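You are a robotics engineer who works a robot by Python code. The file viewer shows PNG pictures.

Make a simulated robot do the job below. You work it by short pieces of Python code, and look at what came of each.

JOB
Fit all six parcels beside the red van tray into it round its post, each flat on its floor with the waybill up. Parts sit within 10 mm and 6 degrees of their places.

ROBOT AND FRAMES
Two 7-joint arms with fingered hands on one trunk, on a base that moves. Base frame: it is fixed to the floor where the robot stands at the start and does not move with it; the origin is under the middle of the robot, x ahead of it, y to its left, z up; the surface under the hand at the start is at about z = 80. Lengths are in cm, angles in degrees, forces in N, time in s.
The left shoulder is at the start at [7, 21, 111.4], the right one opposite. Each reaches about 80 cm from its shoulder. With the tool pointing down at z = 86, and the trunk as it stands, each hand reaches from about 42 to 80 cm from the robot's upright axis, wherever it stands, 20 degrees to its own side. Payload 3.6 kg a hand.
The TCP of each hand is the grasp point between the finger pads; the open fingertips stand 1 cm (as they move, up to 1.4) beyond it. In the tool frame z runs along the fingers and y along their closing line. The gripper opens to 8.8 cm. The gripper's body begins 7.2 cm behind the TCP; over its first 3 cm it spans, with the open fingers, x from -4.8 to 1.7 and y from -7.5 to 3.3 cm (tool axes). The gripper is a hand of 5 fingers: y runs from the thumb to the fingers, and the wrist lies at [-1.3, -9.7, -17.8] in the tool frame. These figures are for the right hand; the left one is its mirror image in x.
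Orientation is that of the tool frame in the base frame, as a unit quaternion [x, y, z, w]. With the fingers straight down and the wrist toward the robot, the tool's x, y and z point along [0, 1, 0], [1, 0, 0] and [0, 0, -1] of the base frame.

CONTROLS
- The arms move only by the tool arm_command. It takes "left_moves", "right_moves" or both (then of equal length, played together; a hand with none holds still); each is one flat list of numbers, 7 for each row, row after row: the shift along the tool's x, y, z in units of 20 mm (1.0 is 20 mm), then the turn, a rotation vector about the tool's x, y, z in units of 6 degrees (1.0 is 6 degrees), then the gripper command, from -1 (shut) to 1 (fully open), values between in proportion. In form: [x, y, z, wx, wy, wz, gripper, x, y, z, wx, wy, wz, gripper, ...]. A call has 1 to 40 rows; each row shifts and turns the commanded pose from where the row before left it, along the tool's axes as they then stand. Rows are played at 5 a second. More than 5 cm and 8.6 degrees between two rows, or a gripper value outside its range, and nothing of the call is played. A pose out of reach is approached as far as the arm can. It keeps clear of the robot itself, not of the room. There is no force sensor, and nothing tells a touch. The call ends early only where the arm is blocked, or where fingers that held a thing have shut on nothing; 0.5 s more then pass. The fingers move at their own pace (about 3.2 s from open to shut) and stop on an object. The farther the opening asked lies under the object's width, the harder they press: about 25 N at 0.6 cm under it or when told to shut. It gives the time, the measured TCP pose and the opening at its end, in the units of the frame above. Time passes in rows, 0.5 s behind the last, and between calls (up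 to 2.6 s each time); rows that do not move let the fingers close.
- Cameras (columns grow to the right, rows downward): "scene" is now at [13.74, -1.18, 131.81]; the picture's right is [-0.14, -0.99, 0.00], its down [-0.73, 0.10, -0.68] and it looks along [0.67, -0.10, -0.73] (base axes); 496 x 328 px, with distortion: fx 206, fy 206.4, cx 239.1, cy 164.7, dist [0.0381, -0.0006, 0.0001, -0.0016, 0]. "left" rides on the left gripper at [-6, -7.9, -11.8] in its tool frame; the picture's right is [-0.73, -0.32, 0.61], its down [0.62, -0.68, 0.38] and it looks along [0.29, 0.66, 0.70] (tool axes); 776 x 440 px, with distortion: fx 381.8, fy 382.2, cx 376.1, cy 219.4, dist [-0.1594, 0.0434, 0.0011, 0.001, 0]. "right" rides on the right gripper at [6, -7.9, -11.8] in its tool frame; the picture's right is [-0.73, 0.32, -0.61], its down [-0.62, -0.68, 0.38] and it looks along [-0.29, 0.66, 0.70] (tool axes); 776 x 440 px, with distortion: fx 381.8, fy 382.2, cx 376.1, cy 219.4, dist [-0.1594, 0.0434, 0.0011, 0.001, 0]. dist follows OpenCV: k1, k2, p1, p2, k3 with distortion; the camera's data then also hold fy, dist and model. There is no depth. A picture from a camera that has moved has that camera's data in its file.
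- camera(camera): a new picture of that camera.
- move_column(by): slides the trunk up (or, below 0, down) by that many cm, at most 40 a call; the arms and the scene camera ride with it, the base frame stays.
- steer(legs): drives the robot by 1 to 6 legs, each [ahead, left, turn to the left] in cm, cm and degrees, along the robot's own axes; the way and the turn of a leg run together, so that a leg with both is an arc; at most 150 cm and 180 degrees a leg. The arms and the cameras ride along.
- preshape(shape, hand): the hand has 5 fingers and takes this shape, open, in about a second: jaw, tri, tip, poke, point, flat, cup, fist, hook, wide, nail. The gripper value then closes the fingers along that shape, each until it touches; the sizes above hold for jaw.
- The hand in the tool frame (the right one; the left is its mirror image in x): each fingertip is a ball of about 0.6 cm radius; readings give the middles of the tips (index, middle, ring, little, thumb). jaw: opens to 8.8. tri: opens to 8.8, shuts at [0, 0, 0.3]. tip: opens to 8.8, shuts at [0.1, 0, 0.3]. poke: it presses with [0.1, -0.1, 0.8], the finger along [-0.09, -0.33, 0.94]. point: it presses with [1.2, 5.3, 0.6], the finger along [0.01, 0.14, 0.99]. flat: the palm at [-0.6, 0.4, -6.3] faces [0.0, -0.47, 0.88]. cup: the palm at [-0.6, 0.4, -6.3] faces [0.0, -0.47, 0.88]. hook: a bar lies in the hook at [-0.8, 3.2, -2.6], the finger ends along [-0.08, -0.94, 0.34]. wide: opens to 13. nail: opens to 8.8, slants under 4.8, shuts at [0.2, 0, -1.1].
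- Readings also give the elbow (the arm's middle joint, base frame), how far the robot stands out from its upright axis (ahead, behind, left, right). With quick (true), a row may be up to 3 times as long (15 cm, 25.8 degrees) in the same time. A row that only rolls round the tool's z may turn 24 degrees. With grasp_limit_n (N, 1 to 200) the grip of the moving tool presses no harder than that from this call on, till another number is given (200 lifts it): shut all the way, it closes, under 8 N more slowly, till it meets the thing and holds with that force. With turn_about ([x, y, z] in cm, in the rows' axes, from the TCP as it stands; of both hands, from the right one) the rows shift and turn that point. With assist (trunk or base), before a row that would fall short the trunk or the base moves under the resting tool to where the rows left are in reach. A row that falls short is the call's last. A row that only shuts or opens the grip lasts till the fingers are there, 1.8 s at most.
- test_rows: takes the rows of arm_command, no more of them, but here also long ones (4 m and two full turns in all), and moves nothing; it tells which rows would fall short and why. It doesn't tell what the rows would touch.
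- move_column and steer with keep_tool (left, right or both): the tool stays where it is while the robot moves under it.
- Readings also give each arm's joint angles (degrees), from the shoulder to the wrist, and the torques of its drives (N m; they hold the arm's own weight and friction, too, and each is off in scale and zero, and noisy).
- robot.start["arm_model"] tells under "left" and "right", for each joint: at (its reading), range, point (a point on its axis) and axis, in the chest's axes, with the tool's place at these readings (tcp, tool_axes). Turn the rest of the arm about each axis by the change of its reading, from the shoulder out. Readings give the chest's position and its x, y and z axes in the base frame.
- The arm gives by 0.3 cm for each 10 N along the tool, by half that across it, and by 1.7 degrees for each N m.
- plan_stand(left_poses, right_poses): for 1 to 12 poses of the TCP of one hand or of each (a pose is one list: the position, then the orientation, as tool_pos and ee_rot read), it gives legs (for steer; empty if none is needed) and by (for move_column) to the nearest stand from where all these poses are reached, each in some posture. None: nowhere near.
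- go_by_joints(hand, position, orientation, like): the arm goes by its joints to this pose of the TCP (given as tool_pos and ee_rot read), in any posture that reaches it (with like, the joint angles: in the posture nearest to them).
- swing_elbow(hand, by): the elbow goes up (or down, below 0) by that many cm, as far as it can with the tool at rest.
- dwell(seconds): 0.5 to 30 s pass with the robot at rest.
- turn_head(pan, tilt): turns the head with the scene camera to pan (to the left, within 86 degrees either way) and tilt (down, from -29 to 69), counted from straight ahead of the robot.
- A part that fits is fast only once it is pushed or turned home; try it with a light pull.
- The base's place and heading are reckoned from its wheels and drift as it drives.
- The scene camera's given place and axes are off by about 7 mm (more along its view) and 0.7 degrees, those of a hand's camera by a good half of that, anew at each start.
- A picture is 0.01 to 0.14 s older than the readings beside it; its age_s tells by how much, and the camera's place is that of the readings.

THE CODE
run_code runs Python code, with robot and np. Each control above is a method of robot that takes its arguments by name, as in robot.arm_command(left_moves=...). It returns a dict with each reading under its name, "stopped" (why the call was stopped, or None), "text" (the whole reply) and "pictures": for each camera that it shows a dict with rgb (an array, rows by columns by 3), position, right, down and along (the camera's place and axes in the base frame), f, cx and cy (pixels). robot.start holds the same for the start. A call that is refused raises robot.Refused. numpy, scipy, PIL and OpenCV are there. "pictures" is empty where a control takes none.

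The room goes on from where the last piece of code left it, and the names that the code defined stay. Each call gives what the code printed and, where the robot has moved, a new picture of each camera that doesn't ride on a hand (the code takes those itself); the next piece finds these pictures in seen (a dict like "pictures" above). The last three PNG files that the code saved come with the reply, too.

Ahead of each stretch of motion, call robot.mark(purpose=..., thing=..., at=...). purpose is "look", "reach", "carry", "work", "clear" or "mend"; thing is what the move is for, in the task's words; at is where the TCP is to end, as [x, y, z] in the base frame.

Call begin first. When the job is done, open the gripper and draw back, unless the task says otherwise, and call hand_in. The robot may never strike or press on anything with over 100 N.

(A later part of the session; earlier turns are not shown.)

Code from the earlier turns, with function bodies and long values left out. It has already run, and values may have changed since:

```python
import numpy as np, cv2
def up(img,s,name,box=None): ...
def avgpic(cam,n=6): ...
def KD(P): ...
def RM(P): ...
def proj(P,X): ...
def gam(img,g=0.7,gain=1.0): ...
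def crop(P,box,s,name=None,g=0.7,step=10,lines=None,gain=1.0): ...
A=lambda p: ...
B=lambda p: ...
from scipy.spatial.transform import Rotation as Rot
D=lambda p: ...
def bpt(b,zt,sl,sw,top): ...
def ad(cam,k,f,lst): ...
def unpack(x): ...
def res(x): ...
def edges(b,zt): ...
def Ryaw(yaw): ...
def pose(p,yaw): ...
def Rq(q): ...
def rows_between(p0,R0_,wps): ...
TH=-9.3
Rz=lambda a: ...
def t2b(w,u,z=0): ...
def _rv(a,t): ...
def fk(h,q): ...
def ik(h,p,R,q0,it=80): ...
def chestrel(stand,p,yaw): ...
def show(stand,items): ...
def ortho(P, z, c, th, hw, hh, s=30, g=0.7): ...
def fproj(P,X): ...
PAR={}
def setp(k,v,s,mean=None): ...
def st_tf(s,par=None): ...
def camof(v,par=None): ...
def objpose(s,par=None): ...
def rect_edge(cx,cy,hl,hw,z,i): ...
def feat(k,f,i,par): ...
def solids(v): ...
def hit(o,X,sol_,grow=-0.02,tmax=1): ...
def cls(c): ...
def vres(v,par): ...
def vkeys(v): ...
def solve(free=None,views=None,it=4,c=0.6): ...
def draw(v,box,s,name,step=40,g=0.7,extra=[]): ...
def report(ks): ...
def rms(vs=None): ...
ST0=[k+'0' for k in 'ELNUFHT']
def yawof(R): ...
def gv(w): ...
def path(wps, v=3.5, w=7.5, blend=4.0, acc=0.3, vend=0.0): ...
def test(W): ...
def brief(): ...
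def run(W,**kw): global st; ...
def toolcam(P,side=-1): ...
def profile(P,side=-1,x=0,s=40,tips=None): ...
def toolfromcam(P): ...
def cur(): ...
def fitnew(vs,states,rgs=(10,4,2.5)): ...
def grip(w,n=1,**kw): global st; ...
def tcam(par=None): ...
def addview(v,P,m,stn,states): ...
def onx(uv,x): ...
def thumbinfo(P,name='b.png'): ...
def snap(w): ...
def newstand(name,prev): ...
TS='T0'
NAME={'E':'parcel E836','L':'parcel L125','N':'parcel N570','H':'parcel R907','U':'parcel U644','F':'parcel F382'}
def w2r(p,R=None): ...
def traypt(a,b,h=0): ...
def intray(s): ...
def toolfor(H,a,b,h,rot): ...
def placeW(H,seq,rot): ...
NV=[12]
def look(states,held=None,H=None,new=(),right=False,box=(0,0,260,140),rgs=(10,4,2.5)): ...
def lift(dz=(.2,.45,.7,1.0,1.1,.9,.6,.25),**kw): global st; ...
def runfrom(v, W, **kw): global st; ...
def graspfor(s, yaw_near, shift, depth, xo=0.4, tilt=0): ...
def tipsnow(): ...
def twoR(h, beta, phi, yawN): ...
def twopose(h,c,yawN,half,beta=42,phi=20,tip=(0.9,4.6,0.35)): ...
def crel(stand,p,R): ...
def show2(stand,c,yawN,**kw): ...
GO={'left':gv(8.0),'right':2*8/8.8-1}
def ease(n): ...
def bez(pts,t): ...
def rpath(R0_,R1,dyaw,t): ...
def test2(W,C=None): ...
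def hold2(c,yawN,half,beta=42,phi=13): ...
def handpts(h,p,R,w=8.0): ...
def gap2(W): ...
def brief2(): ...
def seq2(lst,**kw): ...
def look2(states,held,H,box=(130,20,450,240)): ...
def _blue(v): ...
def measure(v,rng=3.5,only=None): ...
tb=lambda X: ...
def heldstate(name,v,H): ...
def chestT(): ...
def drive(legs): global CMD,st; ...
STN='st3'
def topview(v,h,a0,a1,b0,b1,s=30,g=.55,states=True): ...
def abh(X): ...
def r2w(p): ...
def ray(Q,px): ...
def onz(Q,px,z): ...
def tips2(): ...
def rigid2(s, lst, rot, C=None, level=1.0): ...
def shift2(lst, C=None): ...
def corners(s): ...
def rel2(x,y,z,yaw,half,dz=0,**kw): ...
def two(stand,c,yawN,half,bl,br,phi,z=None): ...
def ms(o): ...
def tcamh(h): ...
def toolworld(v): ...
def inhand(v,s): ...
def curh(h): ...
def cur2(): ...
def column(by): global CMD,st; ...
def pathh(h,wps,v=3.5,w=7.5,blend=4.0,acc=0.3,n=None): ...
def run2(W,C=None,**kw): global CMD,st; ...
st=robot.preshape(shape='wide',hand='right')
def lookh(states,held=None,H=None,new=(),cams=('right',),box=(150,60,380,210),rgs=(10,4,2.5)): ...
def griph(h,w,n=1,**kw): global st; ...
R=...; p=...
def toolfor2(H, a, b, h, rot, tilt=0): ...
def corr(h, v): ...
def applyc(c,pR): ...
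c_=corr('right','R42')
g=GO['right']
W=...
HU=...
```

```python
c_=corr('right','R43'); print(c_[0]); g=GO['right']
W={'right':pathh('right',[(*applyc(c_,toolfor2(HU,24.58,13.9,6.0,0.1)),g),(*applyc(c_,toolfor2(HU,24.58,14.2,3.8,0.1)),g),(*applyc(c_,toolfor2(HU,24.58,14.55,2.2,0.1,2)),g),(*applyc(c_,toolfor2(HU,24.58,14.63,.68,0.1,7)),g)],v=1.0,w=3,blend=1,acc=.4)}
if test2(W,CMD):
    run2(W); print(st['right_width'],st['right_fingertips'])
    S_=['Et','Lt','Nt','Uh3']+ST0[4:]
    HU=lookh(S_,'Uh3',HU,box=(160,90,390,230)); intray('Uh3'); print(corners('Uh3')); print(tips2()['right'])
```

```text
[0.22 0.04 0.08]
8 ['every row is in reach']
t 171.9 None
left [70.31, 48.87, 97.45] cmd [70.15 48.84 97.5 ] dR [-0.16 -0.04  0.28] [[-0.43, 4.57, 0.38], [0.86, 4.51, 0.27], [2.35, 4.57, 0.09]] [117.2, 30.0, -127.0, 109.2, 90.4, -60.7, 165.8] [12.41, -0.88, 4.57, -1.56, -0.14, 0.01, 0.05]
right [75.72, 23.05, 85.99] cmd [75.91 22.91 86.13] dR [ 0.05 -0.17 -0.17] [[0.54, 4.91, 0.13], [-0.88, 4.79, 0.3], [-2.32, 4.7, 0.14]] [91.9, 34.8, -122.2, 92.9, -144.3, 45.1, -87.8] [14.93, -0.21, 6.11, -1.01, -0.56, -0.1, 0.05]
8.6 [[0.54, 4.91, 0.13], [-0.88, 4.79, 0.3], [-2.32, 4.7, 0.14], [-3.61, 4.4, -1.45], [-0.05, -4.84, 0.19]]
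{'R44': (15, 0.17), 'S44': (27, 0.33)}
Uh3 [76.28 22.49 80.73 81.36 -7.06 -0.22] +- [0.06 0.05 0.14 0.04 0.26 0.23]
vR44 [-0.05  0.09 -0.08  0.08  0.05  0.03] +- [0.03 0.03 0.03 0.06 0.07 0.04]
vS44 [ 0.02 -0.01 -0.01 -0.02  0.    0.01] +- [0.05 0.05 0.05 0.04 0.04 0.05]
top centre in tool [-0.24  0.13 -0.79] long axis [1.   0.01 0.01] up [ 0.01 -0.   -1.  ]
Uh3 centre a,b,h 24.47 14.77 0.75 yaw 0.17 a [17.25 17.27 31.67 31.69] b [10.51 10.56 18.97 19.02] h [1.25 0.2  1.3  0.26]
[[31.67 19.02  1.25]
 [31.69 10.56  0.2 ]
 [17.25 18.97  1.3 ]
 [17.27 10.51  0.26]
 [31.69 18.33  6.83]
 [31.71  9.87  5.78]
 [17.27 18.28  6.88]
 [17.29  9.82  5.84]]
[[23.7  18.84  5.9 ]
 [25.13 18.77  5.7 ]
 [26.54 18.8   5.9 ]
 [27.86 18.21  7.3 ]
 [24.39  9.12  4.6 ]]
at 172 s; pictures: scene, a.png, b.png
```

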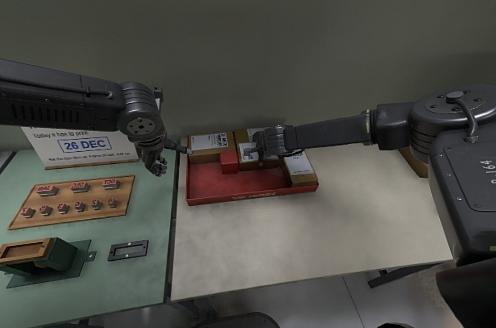

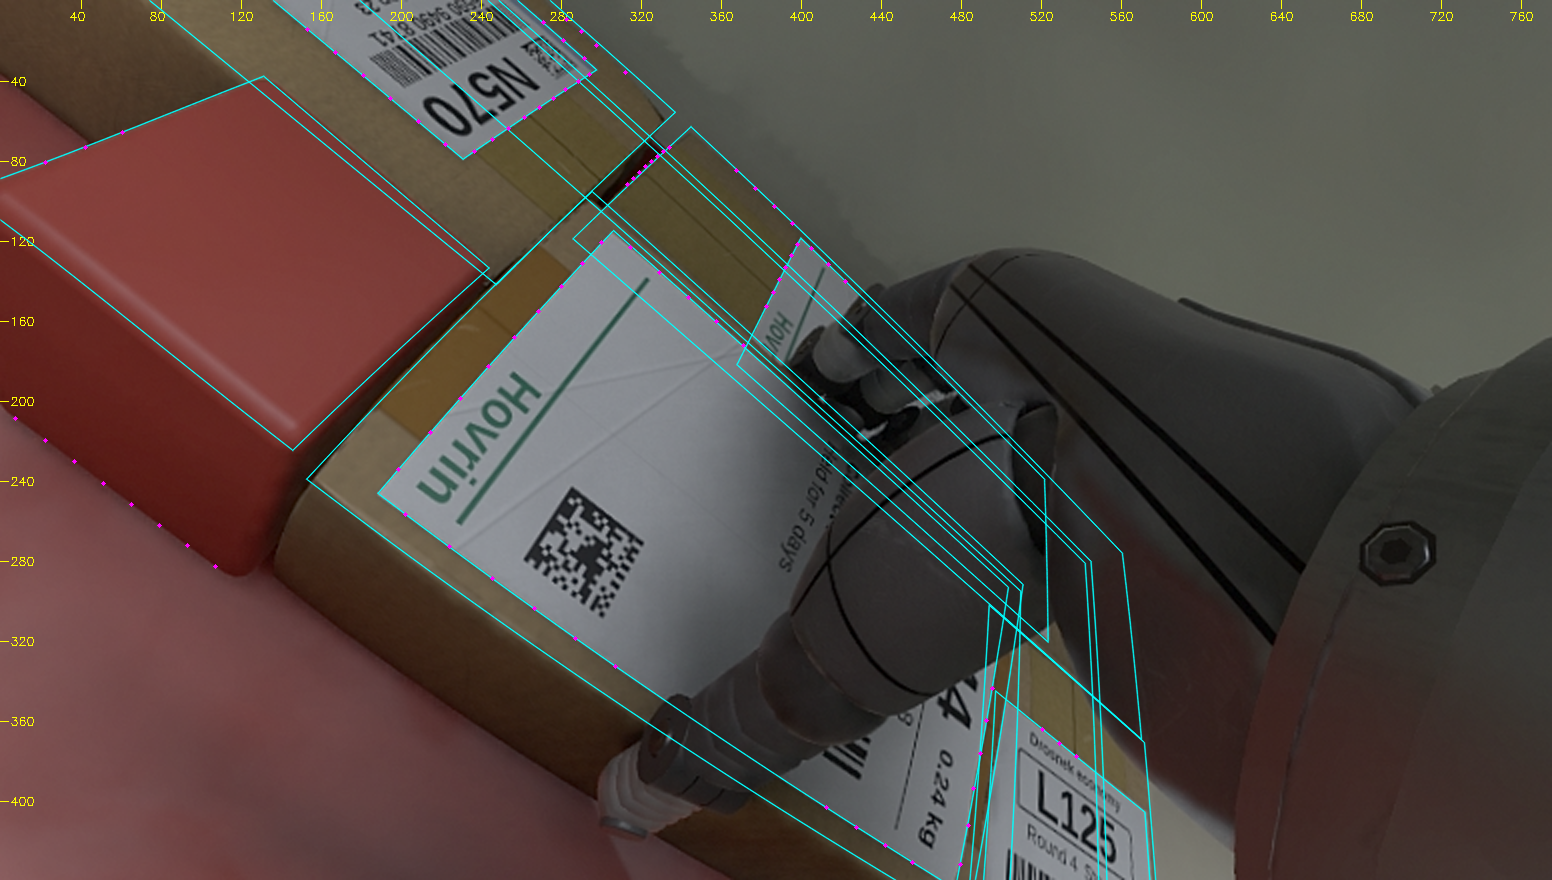

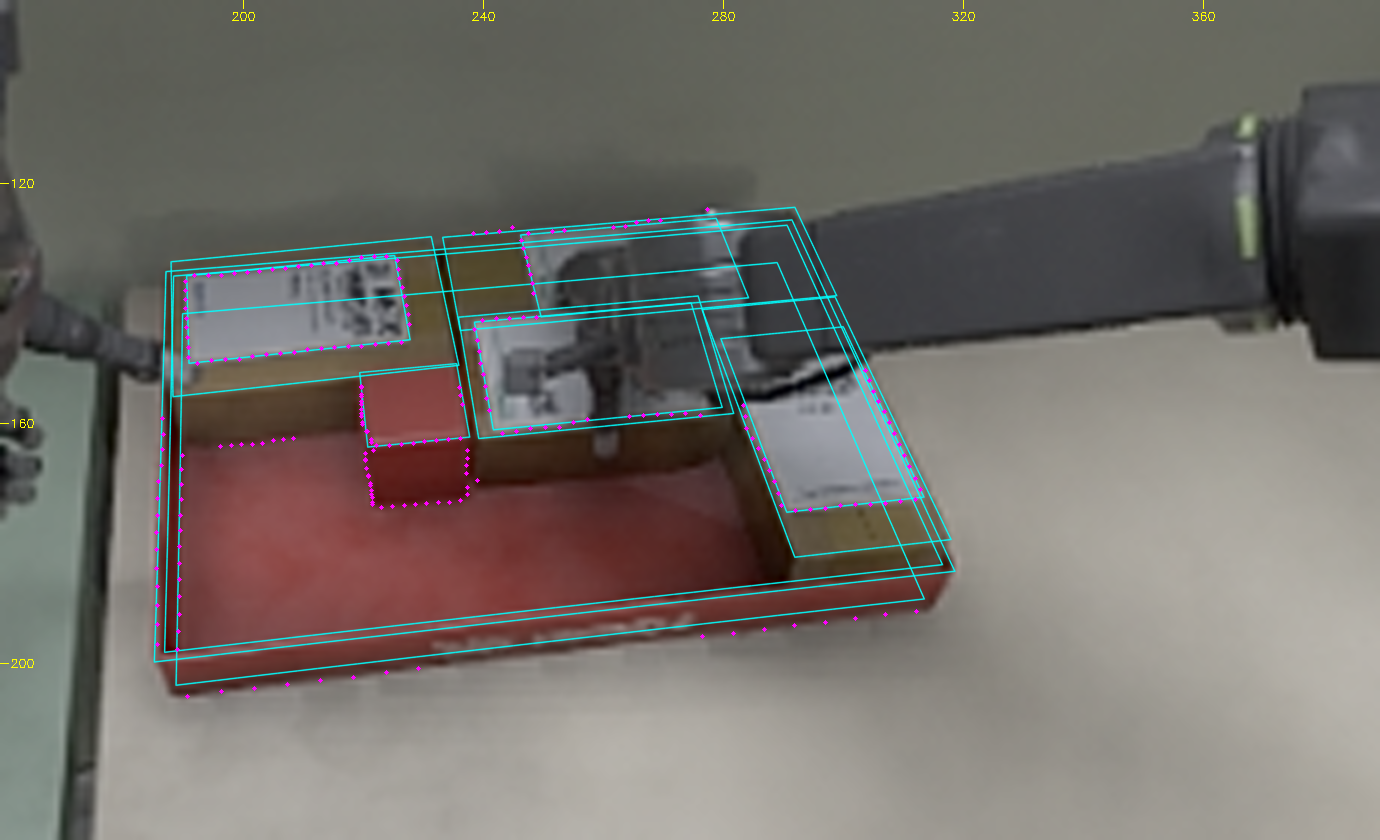

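```python
robot.mark(purpose='clear',thing=NAME['U'],at=[float(x) for x in CMD['right'][0]+[0,0,6]])
griph('right',10.6)
setp('Ut',PAR['Uh3'][:3],[1,1,3]); S_=['Et','Lt','Nt','Ut']+ST0[4:]
lookh(S_,new=['Ut'],cams=('right','left'),box=(160,90,390,230),rgs=(12,6,3.5))
for s in S_[:4]: intray(s)
```

```text
173.6 None 10.49 [[0.42, 6.02, -0.3], [-1.03, 5.88, -0.21], [-2.28, 5.94, -0.51], [-3.6, 5.41, -2.06], [0.05, -5.88, -0.3]] [75.68, 23.06, 85.99] [14.18, -0.06, 5.41, -0.93, -0.33, -0.06, -0.01]
{'R45': (16, 0.23), 'L45': (19, 0.28), 'S45': (26, 0.33)}
Ut [75.71 22.52 79.93] +- [0.04 0.04 0.09]
vR45 [-0.05  0.06 -0.07  0.11  0.04  0.05] +- [0.03 0.03 0.02 0.05 0.06 0.04]
vL45 [ 0.01  0.02 -0.01 -0.04 -0.05 -0.04] +- [0.03 0.04 0.03 0.06 0.06 0.05]
vS45 [ 0.02 -0.02 -0.01 -0.03  0.01  0.  ] +- [0.05 0.05 0.05 0.04 0.04 0.05]
Et centre a,b,h 29.21 23.35 -0.00 yaw 0.19 a [17.46 17.49 40.93 40.96] b [19.05 19.13 27.57 27.65] h [-0. -0. -0. -0.]
Lt centre a,b,h 36.55 9.57 -0.00 yaw -89.69 a [32.3 32.4 40.7 40.8] b [ 0.34  0.39 18.76 18.81] h [-0. -0. -0. -0.]
Nt centre a,b,h 8.67 21.93 -0.00 yaw 1.43 a [ 0.28  0.57 16.76 17.05] b [15.96 16.37 27.49 27.91] h [-0. -0. -0. -0.]
Ut centre a,b,h 24.53 14.21 -0.00 yaw -0.63 a [17.27 17.37 31.7  31.79] b [ 9.86 10.02 18.39 18.55] h [-0. -0. -0. -0.]
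at 174 s; pictures: scene, a.png, b.png, c.png
```

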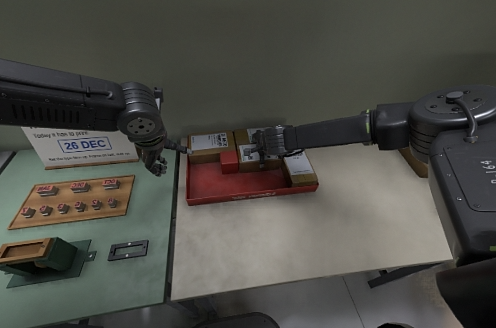

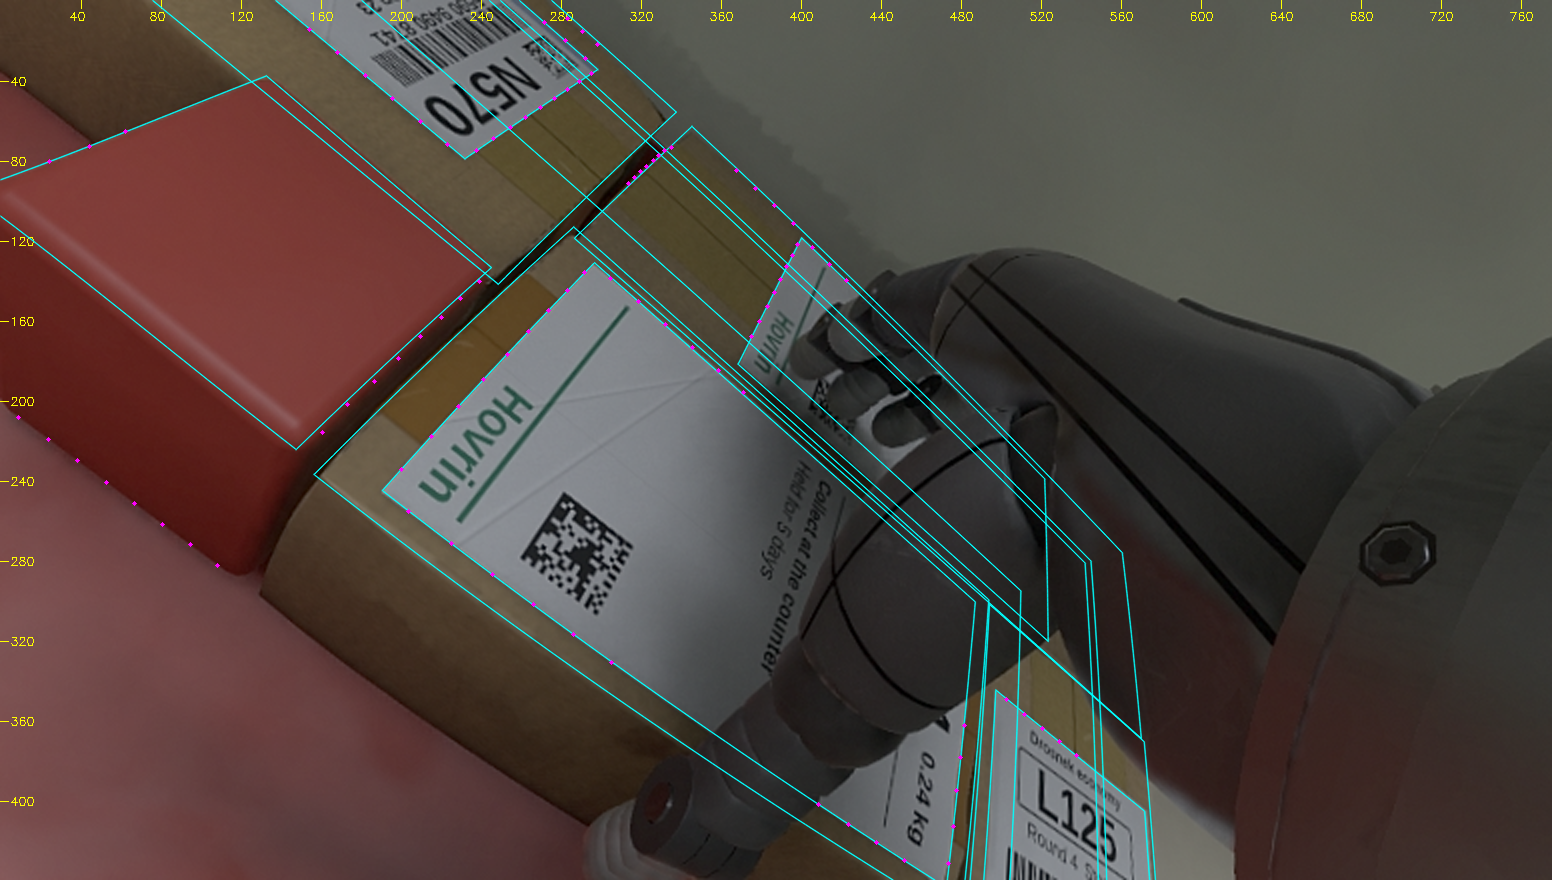

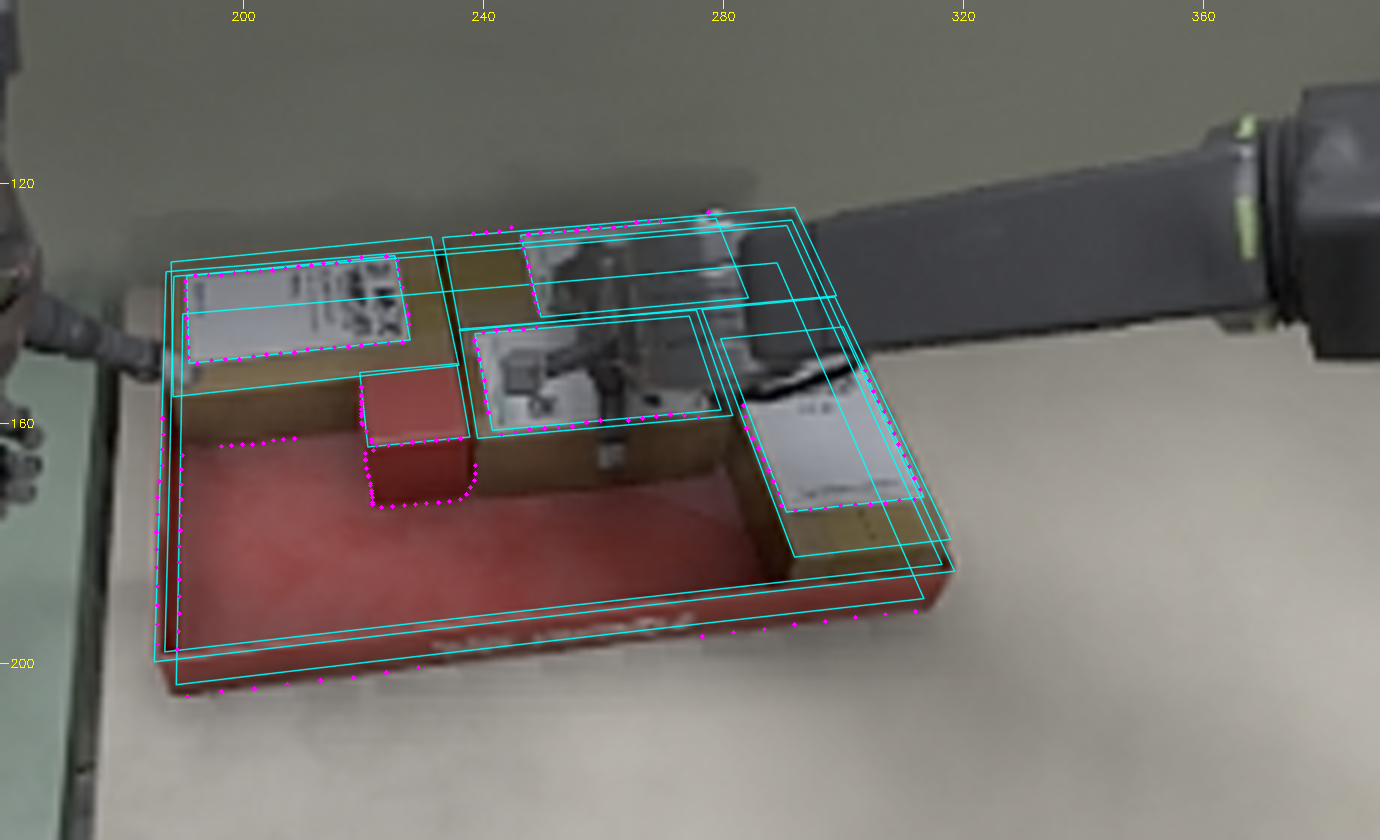

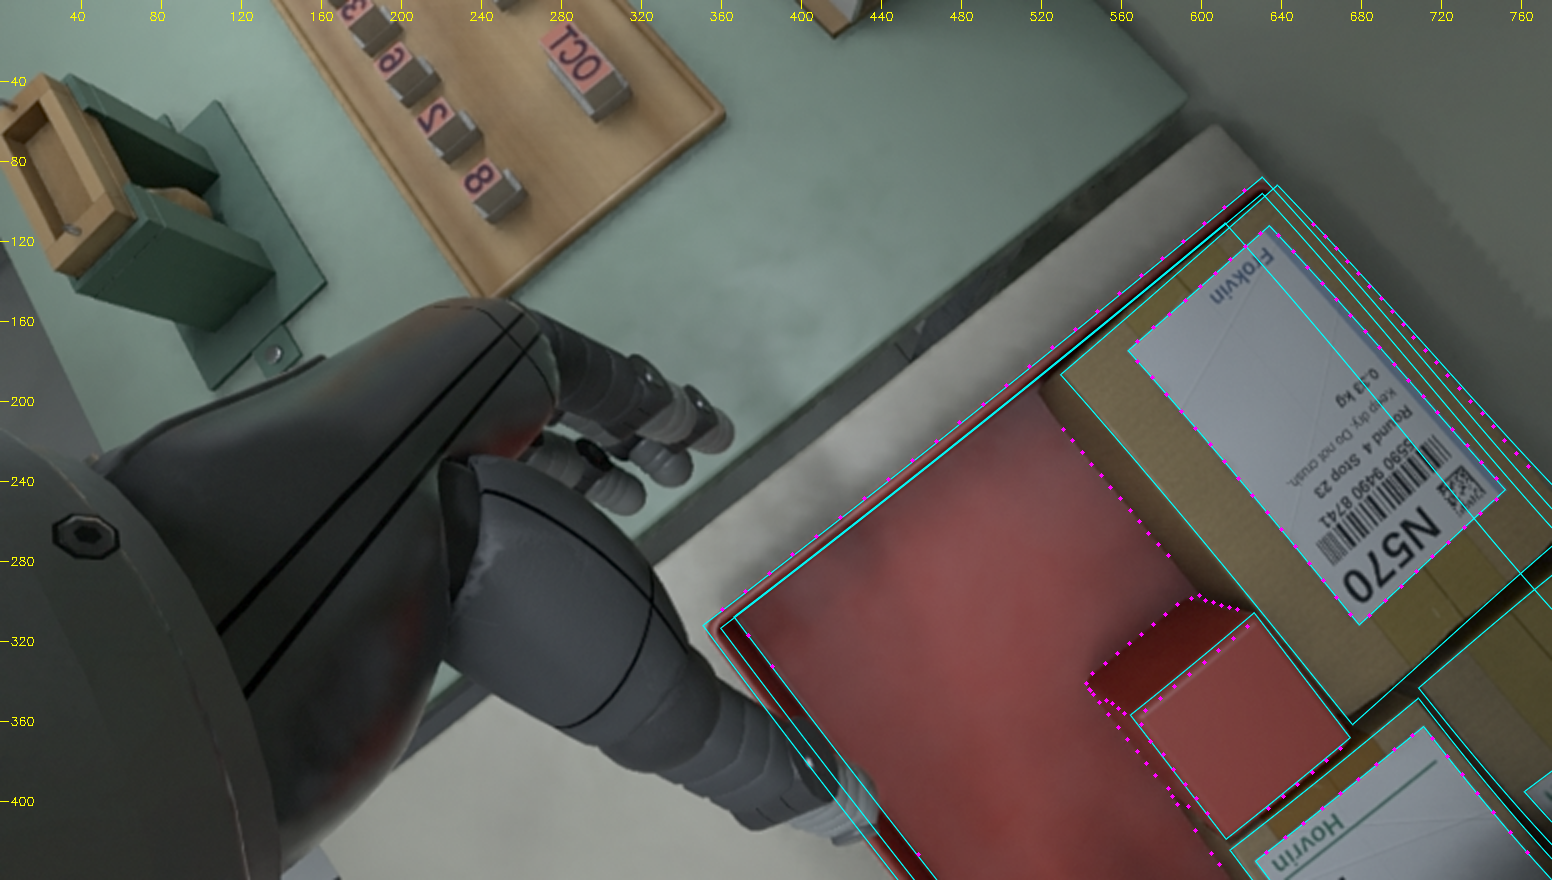

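```python
p,R=CMD['right']; g=GO['right']; eb=w2r(traypt(0,1))[0]-w2r(traypt(0,0))[0]
pt,Rt=toolworld('R45'); th=abh(pt+Rt@np.array(st['right_fingertips'][4]))[0]; print('thumb',th); d=10.48-0.67-th[1]; print(d)
robot.mark(purpose='work',thing=NAME['U'],at=[float(x) for x in p+d*eb])
run2({'right':[(p+f*d*eb,R,g) for f in(.25,.55,.75,.9,1)]})
setp('Ut2',PAR['Ut']+[.5,0,0],[1,1,3]); setp('Et2',PAR['Et'],[.3,.3,1]); S_=['Et2','Lt','Nt','Ut2']+ST0[4:]
lookh(S_,new=['Ut2','Et2'],cams=('right','left'),box=(160,90,390,230),rgs=(12,6,3.5))
for s in S_[:4]: intray(s)
STH=(15,6,-34,7); BH={'left':28,'right':46}
def holdb(c,yawN,half,B,phi=14,tip=(0.9,4.57,0.33)): return {h:w2r(*twopose(h,c,yawN,half,B[h],phi,tip=tip)) for h in GO}
def atstand(stand,p,R):
    # the pose which, from the present stand, is the same relative to the trunk
    pc,Rc=crel(stand,p,R); x,y,hd=st['robot x, y, heading']; return np.array([x,y,111.4+stand[3]])+Rz(hd)@pc,Rz(hd)@Rc
cH=np.r_[PAR['H0'][:2],PAR['zt'][0]+PAR['sH'][2]-1.05]
back=Rz(TH+STH[2])@[-7,0,0]
T_={h:atstand(STH,*twopose(h,cH+back+[0,0,10],PAR['H0'][2]-90,12.4,BH[h],14)) for h in GO}
n=26; W={}
for h,dy in(('left',-63),('right',-153)):
    p,R=CMD[h]; p1,R1=T_[h]
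    if h=='left': W[h]=[(bez([p,p+[3,3,0],p1+[0,8,0],p1],t),rpath(R,R1,dy,t),GO[h]) for t in ease(n)]
    else: W[h]=[(p-.3*eb+[0,0,.6],R,g),(p-.5*eb+[0,0,2],R,g)]+[(bez([p-.5*eb+[0,0,2],p+[-1,0,14],p1+[0,-10,2],p1],t),rpath(R,R1,dy,t),g+(gv(8)-g)*np.clip(2*t-.3,0,1)) for t in ease(n-2)]
print(test2(W,CMD)); print(gap2(W))
for h in W: print(h,np.round([min(abh(r2w(p+np.array([[0,-5.8,0],[0,5.8,0]])@R.T))[:,2]) for p,R,g_ in W[h]],1), np.abs(np.linalg.norm(np.array(rows_between(*CMD[h],W[h])).reshape(-1,7)[:,3:6],axis=1)*6).max())
```

```text
thumb [24.27  8.13  5.13]
1.6765765093834926
t 175.2 None
left [70.28, 48.88, 97.46] cmd [70.15 48.84 97.5 ] dR [-0.16 -0.04  0.28] [[-0.43, 4.57, 0.38], [0.86, 4.51, 0.27], [2.35, 4.57, 0.09]] [117.2, 30.0, -127.0, 109.2, 90.4, -60.7, 165.7] [12.23, -1.23, 4.61, -1.47, -0.13, 0.01, 0.03]
right [77.39, 22.81, 85.93] cmd [77.56 22.63 86.13] dR [ 0.05 -0.17 -0.17] [[0.42, 6.02, -0.3], [-1.03, 5.88, -0.21], [-2.28, 5.94, -0.51]] [91.6, 32.9, -122.1, 88.4, -141.9, 42.8, -90.1] [14.38, -0.16, 5.7, -1.28, -0.46, -0.06, 0.04]
{'R46': (16, 0.25), 'L46': (18, 0.26), 'S46': (26, 0.33)}
Ut2 [76.13 22.47 79.5 ] +- [0.04 0.04 0.12]
Et2 [83.99 16.4  80.92] +- [0.05 0.04 0.23]
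vR46 [ 0.06  0.01 -0.02  0.08 -0.03 -0.04] +- [0.03 0.03 0.02 0.05 0.07 0.03]
vL46 [ 0.01  0.01 -0.01 -0.05 -0.05 -0.04] +- [0.03 0.04 0.03 0.06 0.06 0.05]
vS46 [ 0.02 -0.01 -0.01 -0.02  0.01  0.01] +- [0.05 0.05 0.05 0.04 0.04 0.05]
Et2 centre a,b,h 29.20 23.38 -0.00 yaw 0.37 a [17.44 17.49 40.91 40.97] b [19.04 19.19 27.56 27.71] h [-0. -0. -0. -0.]
Lt centre a,b,h 36.55 9.57 -0.00 yaw -89.68 a [32.3 32.4 40.7 40.8] b [ 0.34  0.39 18.76 18.81] h [-0. -0. -0. -0.]
Nt centre a,b,h 8.67 21.93 -0.00 yaw 1.43 a [ 0.28  0.57 16.76 17.05] b [15.96 16.38 27.49 27.9 ] h [-0. -0. -0. -0.]
Ut2 centre a,b,h 24.51 14.62 -0.00 yaw -1.06 a [17.22 17.37 31.64 31.8 ] b [10.22 10.49 18.76 19.02] h [-0. -0. -0. -0.]
26 ['every row is in reach']
True
[12.4  12.47 12.38 12.34 12.43 12.68 13.12 13.54 12.98 12.62 12.46 12.47 12.6  12.83 13.1  13.38 13.66 13.13 12.53 11.94 11.38 10.85 10.37  9.95
  9.6   9.34]
left [13.7 13.7 13.7 13.7 13.7 13.7 13.7 13.7 13.6 13.6 13.5 13.5 13.4 13.4 13.3 13.3 13.2 13.2 13.1 13.1 13.1 13.1 13.1 13.1 13.1 13.1] 3.0888410247544544
right [ 5.4  6.8  7.6  8.6  9.7 10.9 12.  12.8 13.5 14.2 14.7 15.1 15.4 15.5 15.5 15.5 15.3 15.1 14.8 14.4 14.1 13.8 13.5 13.2 13.  12.8] 8.454820397163639
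at 175 s; pictures: scene, a.png, b.png, c.png
```

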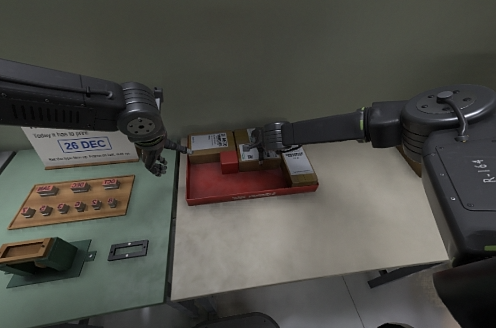

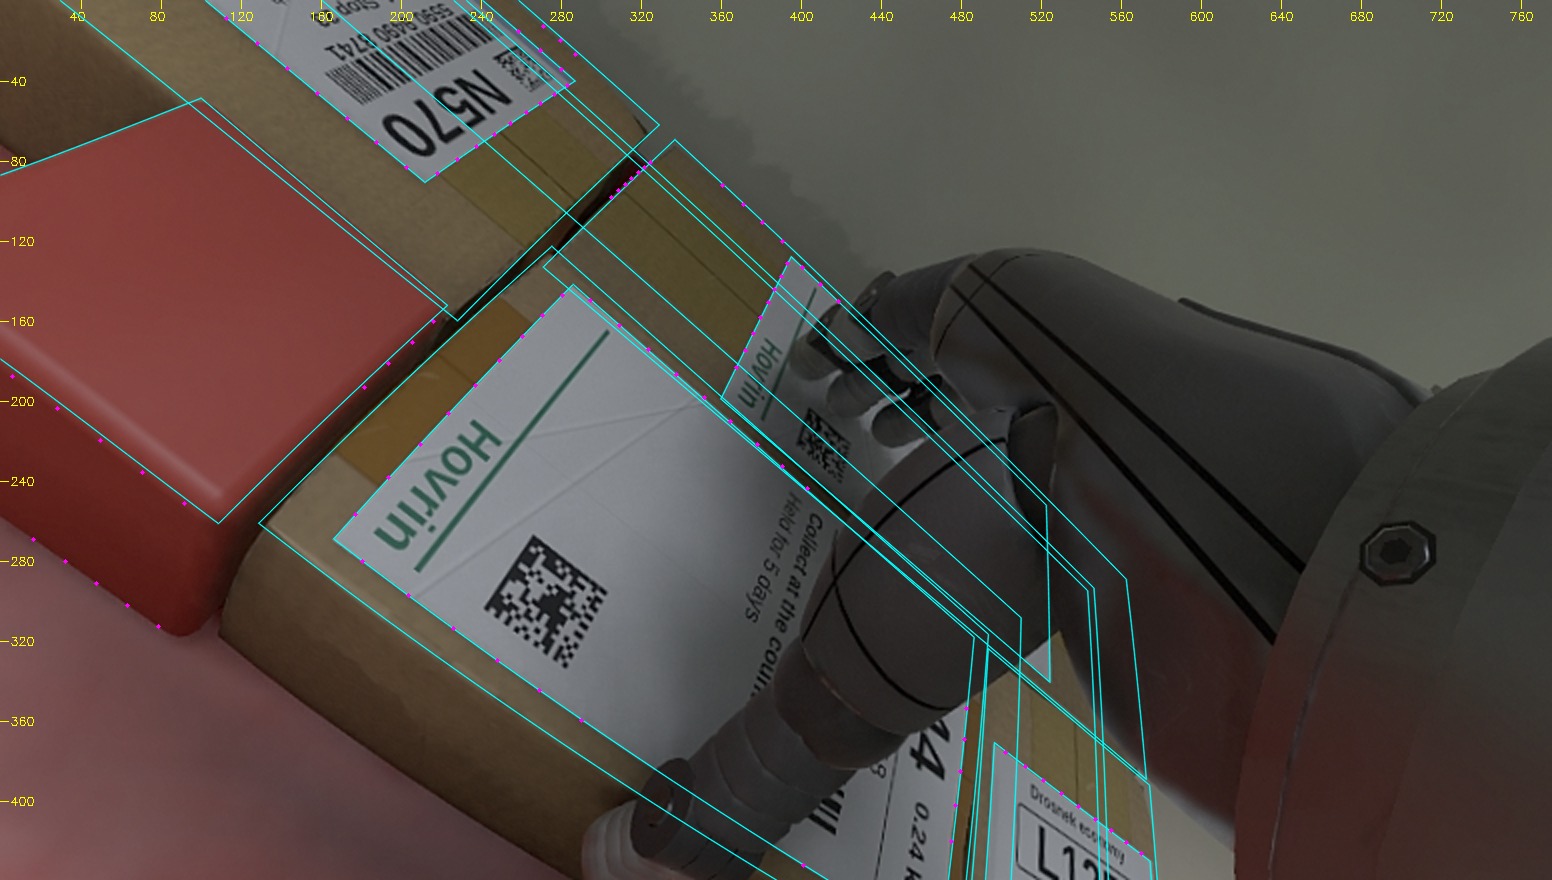

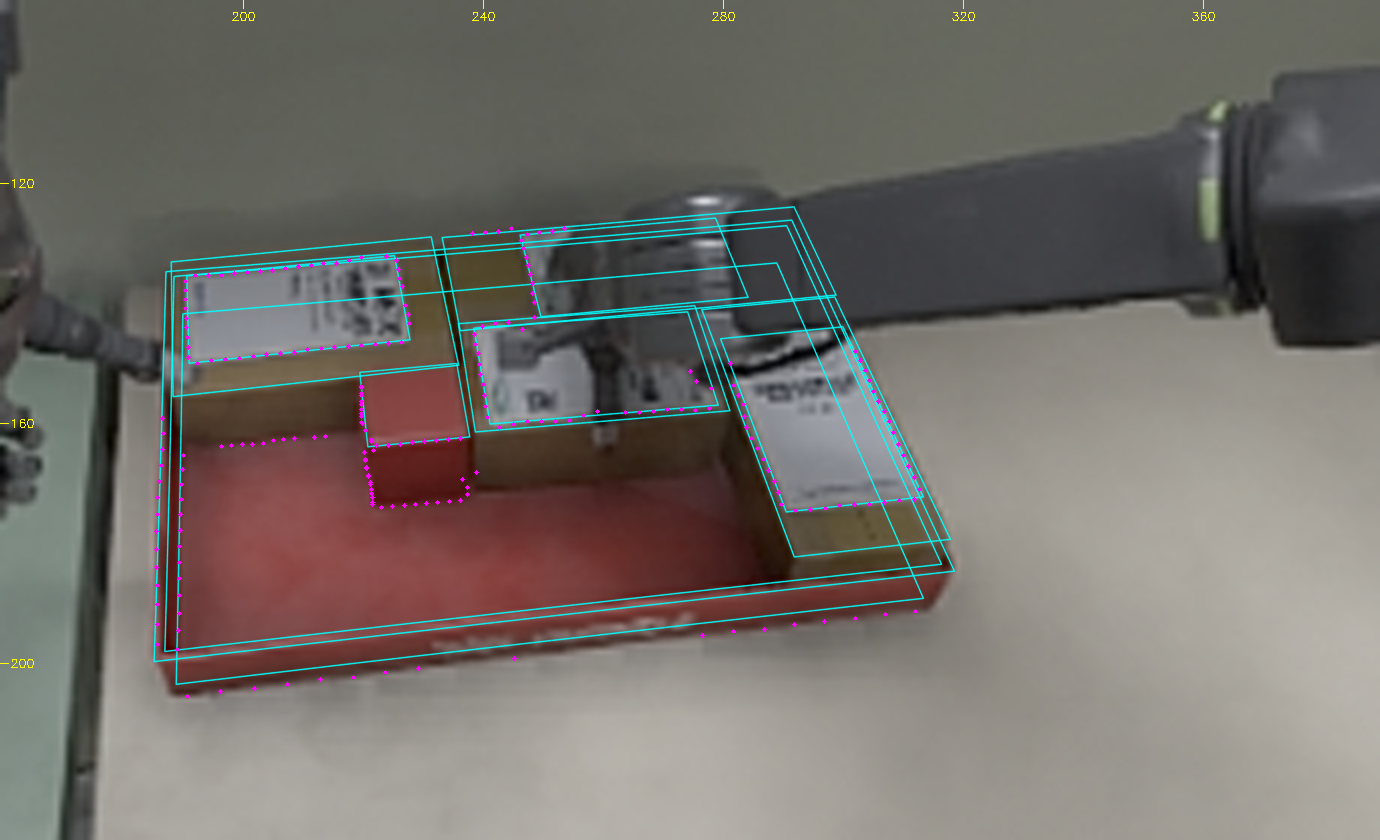

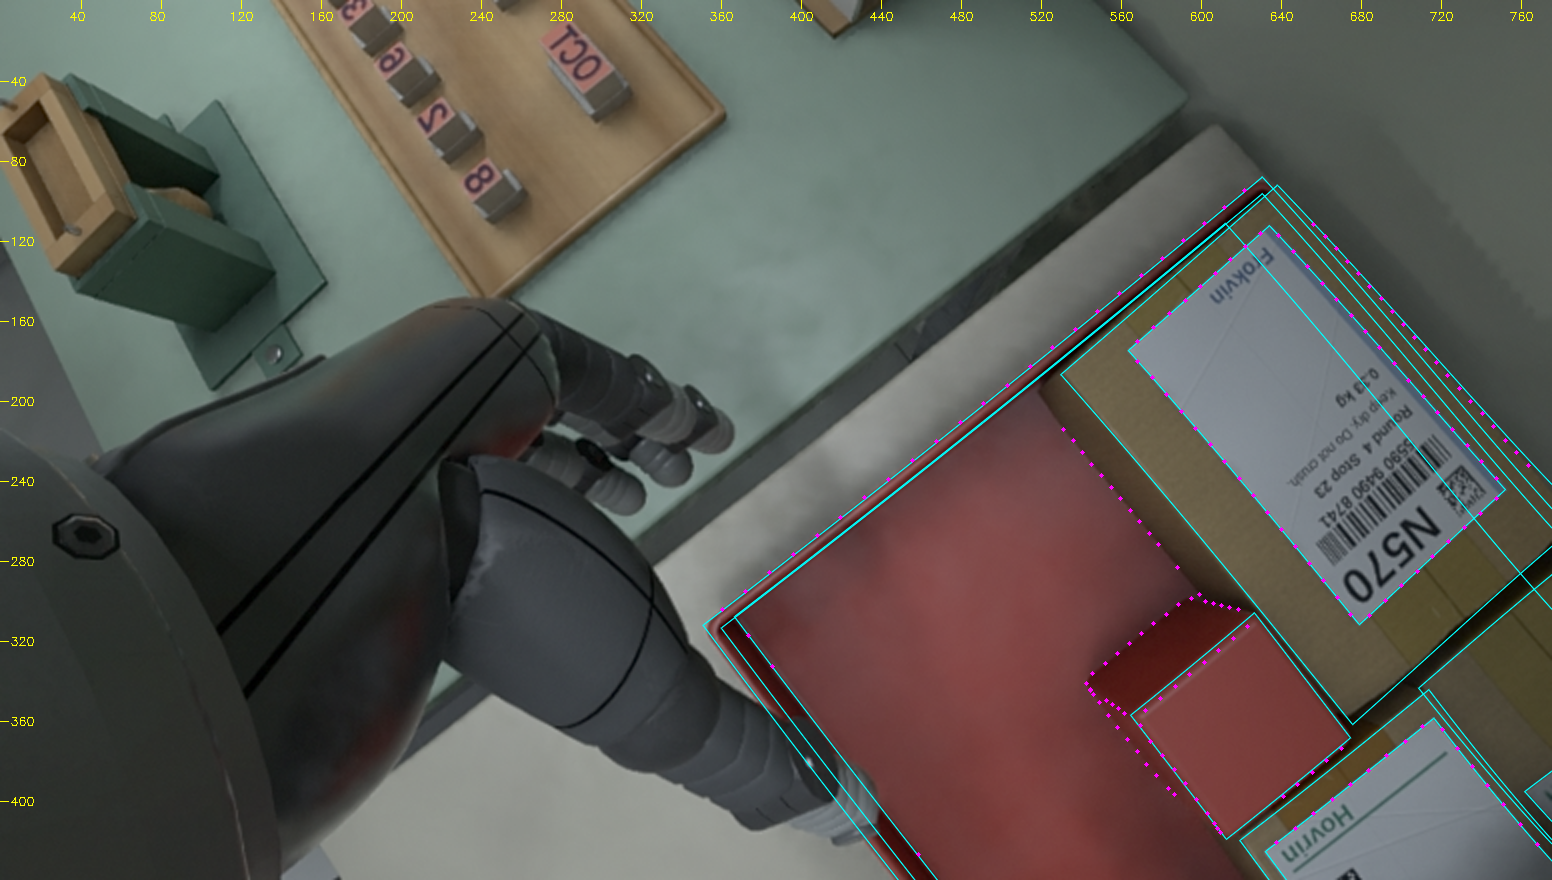

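```python
def standnow():
    x,y,hd=st['robot x, y, heading']; X=tb(r2w([x,y,0])[0]); return np.array([X[0],X[1],hd+PAR[STN][2]-TH])
def leg(A,B):
    th=np.radians(B[2]-A[2]); d=(Rz(-A[2])@np.r_[np.array(B[:2])-A[:2],0])[:2]
    if abs(th)>1e-4: d=np.linalg.solve(np.array([[np.sin(th),-(1-np.cos(th))],[1-np.cos(th),np.sin(th)]])/th,d)
    return [float(d[0]),float(d[1]),float(np.degrees(th))]
def along(A,l,t):
    th=np.radians(l[2])*t; d=np.array(l[:2])*t
    if abs(th)>1e-4: d=np.array([[np.sin(th),-(1-np.cos(th))],[1-np.cos(th),np.sin(th)]])/th@d
    return np.r_[A[:2]+(Rz(A[2])@np.r_[d,0])[:2],A[2]+l[2]*t]
robot.mark(purpose='reach',thing=NAME['H'],at=[float(x) for x in holdb(cH,PAR['H0'][2]-90,10.8,BH)['left'][0]])
run2(W,grasp_limit_n=200); print(st['stands out'],st['left_elbow'],st['right_elbow'])
A=standnow(); B=np.array([A[0],27,A[2]]); legs=[leg(A,B),leg(B,np.array(STH[:3],float))]; print(A,legs,[along(B,legs[1],t) for t in(.25,.5,.75,1)])
if not st['stopped']:
    drive(legs); print(standnow())
```

```text
t 181.7 None
left [79.49, 45.25, 96.2] cmd [79.21 45.16 96.38] dR [-0.1  -0.2   0.11] [[-0.43, 4.57, 0.38], [0.86, 4.51, 0.27], [2.35, 4.57, 0.09]] [101.1, 23.1, -114.7, 72.7, 101.0, -57.8, 75.5] [15.17, -0.61, 4.9, -1.51, -0.02, 0.28, 0.05]
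right [61.99, 39.89, 97.29] cmd [62.02 39.94 97.44] dR [-0.07 -0.13 -0.  ] [[0.54, 4.61, 0.34], [-0.88, 4.66, 0.36], [-2.31, 4.65, 0.02]] [118.6, 8.3, -122.3, 114.7, -87.3, 64.8, 71.8] [11.35, 1.64, 4.21, -1.64, -0.15, 0.03, -0.01]
[67.6, 26.7, 38.4, 30.1] [58.42, 72.17, 122.67] [48.42, 19.74, 131.72]
[ 9.52 50.65 -0.25] [[0.10173656602478522, -23.64946968339194, 0.0], [11.583305938680555, -18.72639471193706, -33.75352344148578]] [array([12.04, 22.11, -8.68]), array([ 13.82,  16.91, -17.12]), array([ 14.81,  11.5 , -25.56]), array([ 15.,   6., -34.])]
t 185.5 None
left [65.42, -33.68, 96.32] cmd [ 65.29 -33.51  96.39] dR [ 0.02 -0.01  0.16] [[-0.43, 4.57, 0.38], [0.86, 4.51, 0.27], [2.35, 4.57, 0.09]] [101.1, 23.0, -114.6, 72.6, 101.0, -58.0, 75.6] [15.81, 0.25, 4.56, -1.48, -0.08, 0.31, 0.1]
right [48.1, -28.04, 97.14] cmd [ 48.12 -28.22  97.45] dR [-0.09 -0.23  0.04] [[0.54, 4.61, 0.34], [-0.88, 4.66, 0.36], [-2.31, 4.65, 0.02]] [118.5, 8.2, -122.4, 114.7, -87.4, 64.7, 71.9] [12.42, 1.94, 4.6, -1.71, -0.13, 0.11, -0.01]
[ 15.71   5.81 118.43] [16.25, 3.14, -43.6] [67.6, 26.7, 38.3, 30.2]
[ 15.24   5.59 -34.35]
at 186 s; pictures: scene
```

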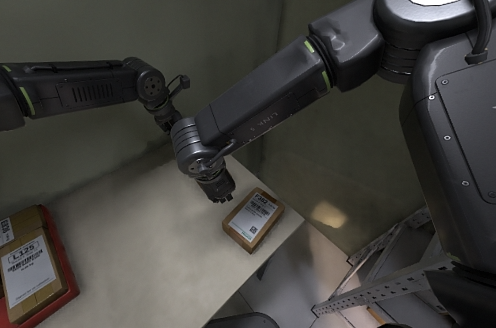

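```python
newstand('st4','st3'); STN='st4'
lookh(S_,new=['st4'],cams=('left','right'),box=(0,100,330,328),rgs=(14,10,4,2.5)); report(['H0','F0']); print(standnow())
```

```text
{'L47': (8, 0.17), 'R47': (15, 0.22), 'S47': (16, 0.21)}
st4 [-0.43  0.    0.12] +- [0.06 0.07 0.07]
vL47 [ 0.02  0.05  0.    0.04 -0.03 -0.01] +- [0.05 0.05 0.03 0.08 0.08 0.07]
vR47 [-0.01  0.01  0.05 -0.05 -0.02  0.07] +- [0.05 0.04 0.03 0.06 0.07 0.06]
vS47 [-0.01 -0.05 -0.01 -0.04 -0.06 -0.04] +- [0.05 0.05 0.04 0.06 0.05 0.06]
H0 [ 61.89 -35.62 -16.09] +- [0.04 0.03 0.05]
F0 [ 37.36 -30.99  89.33] +- [0.04 0.03 0.06]
[ 15.11   5.66 -34.18]
at 186 s; pictures: a.png, b.png, c.png
```

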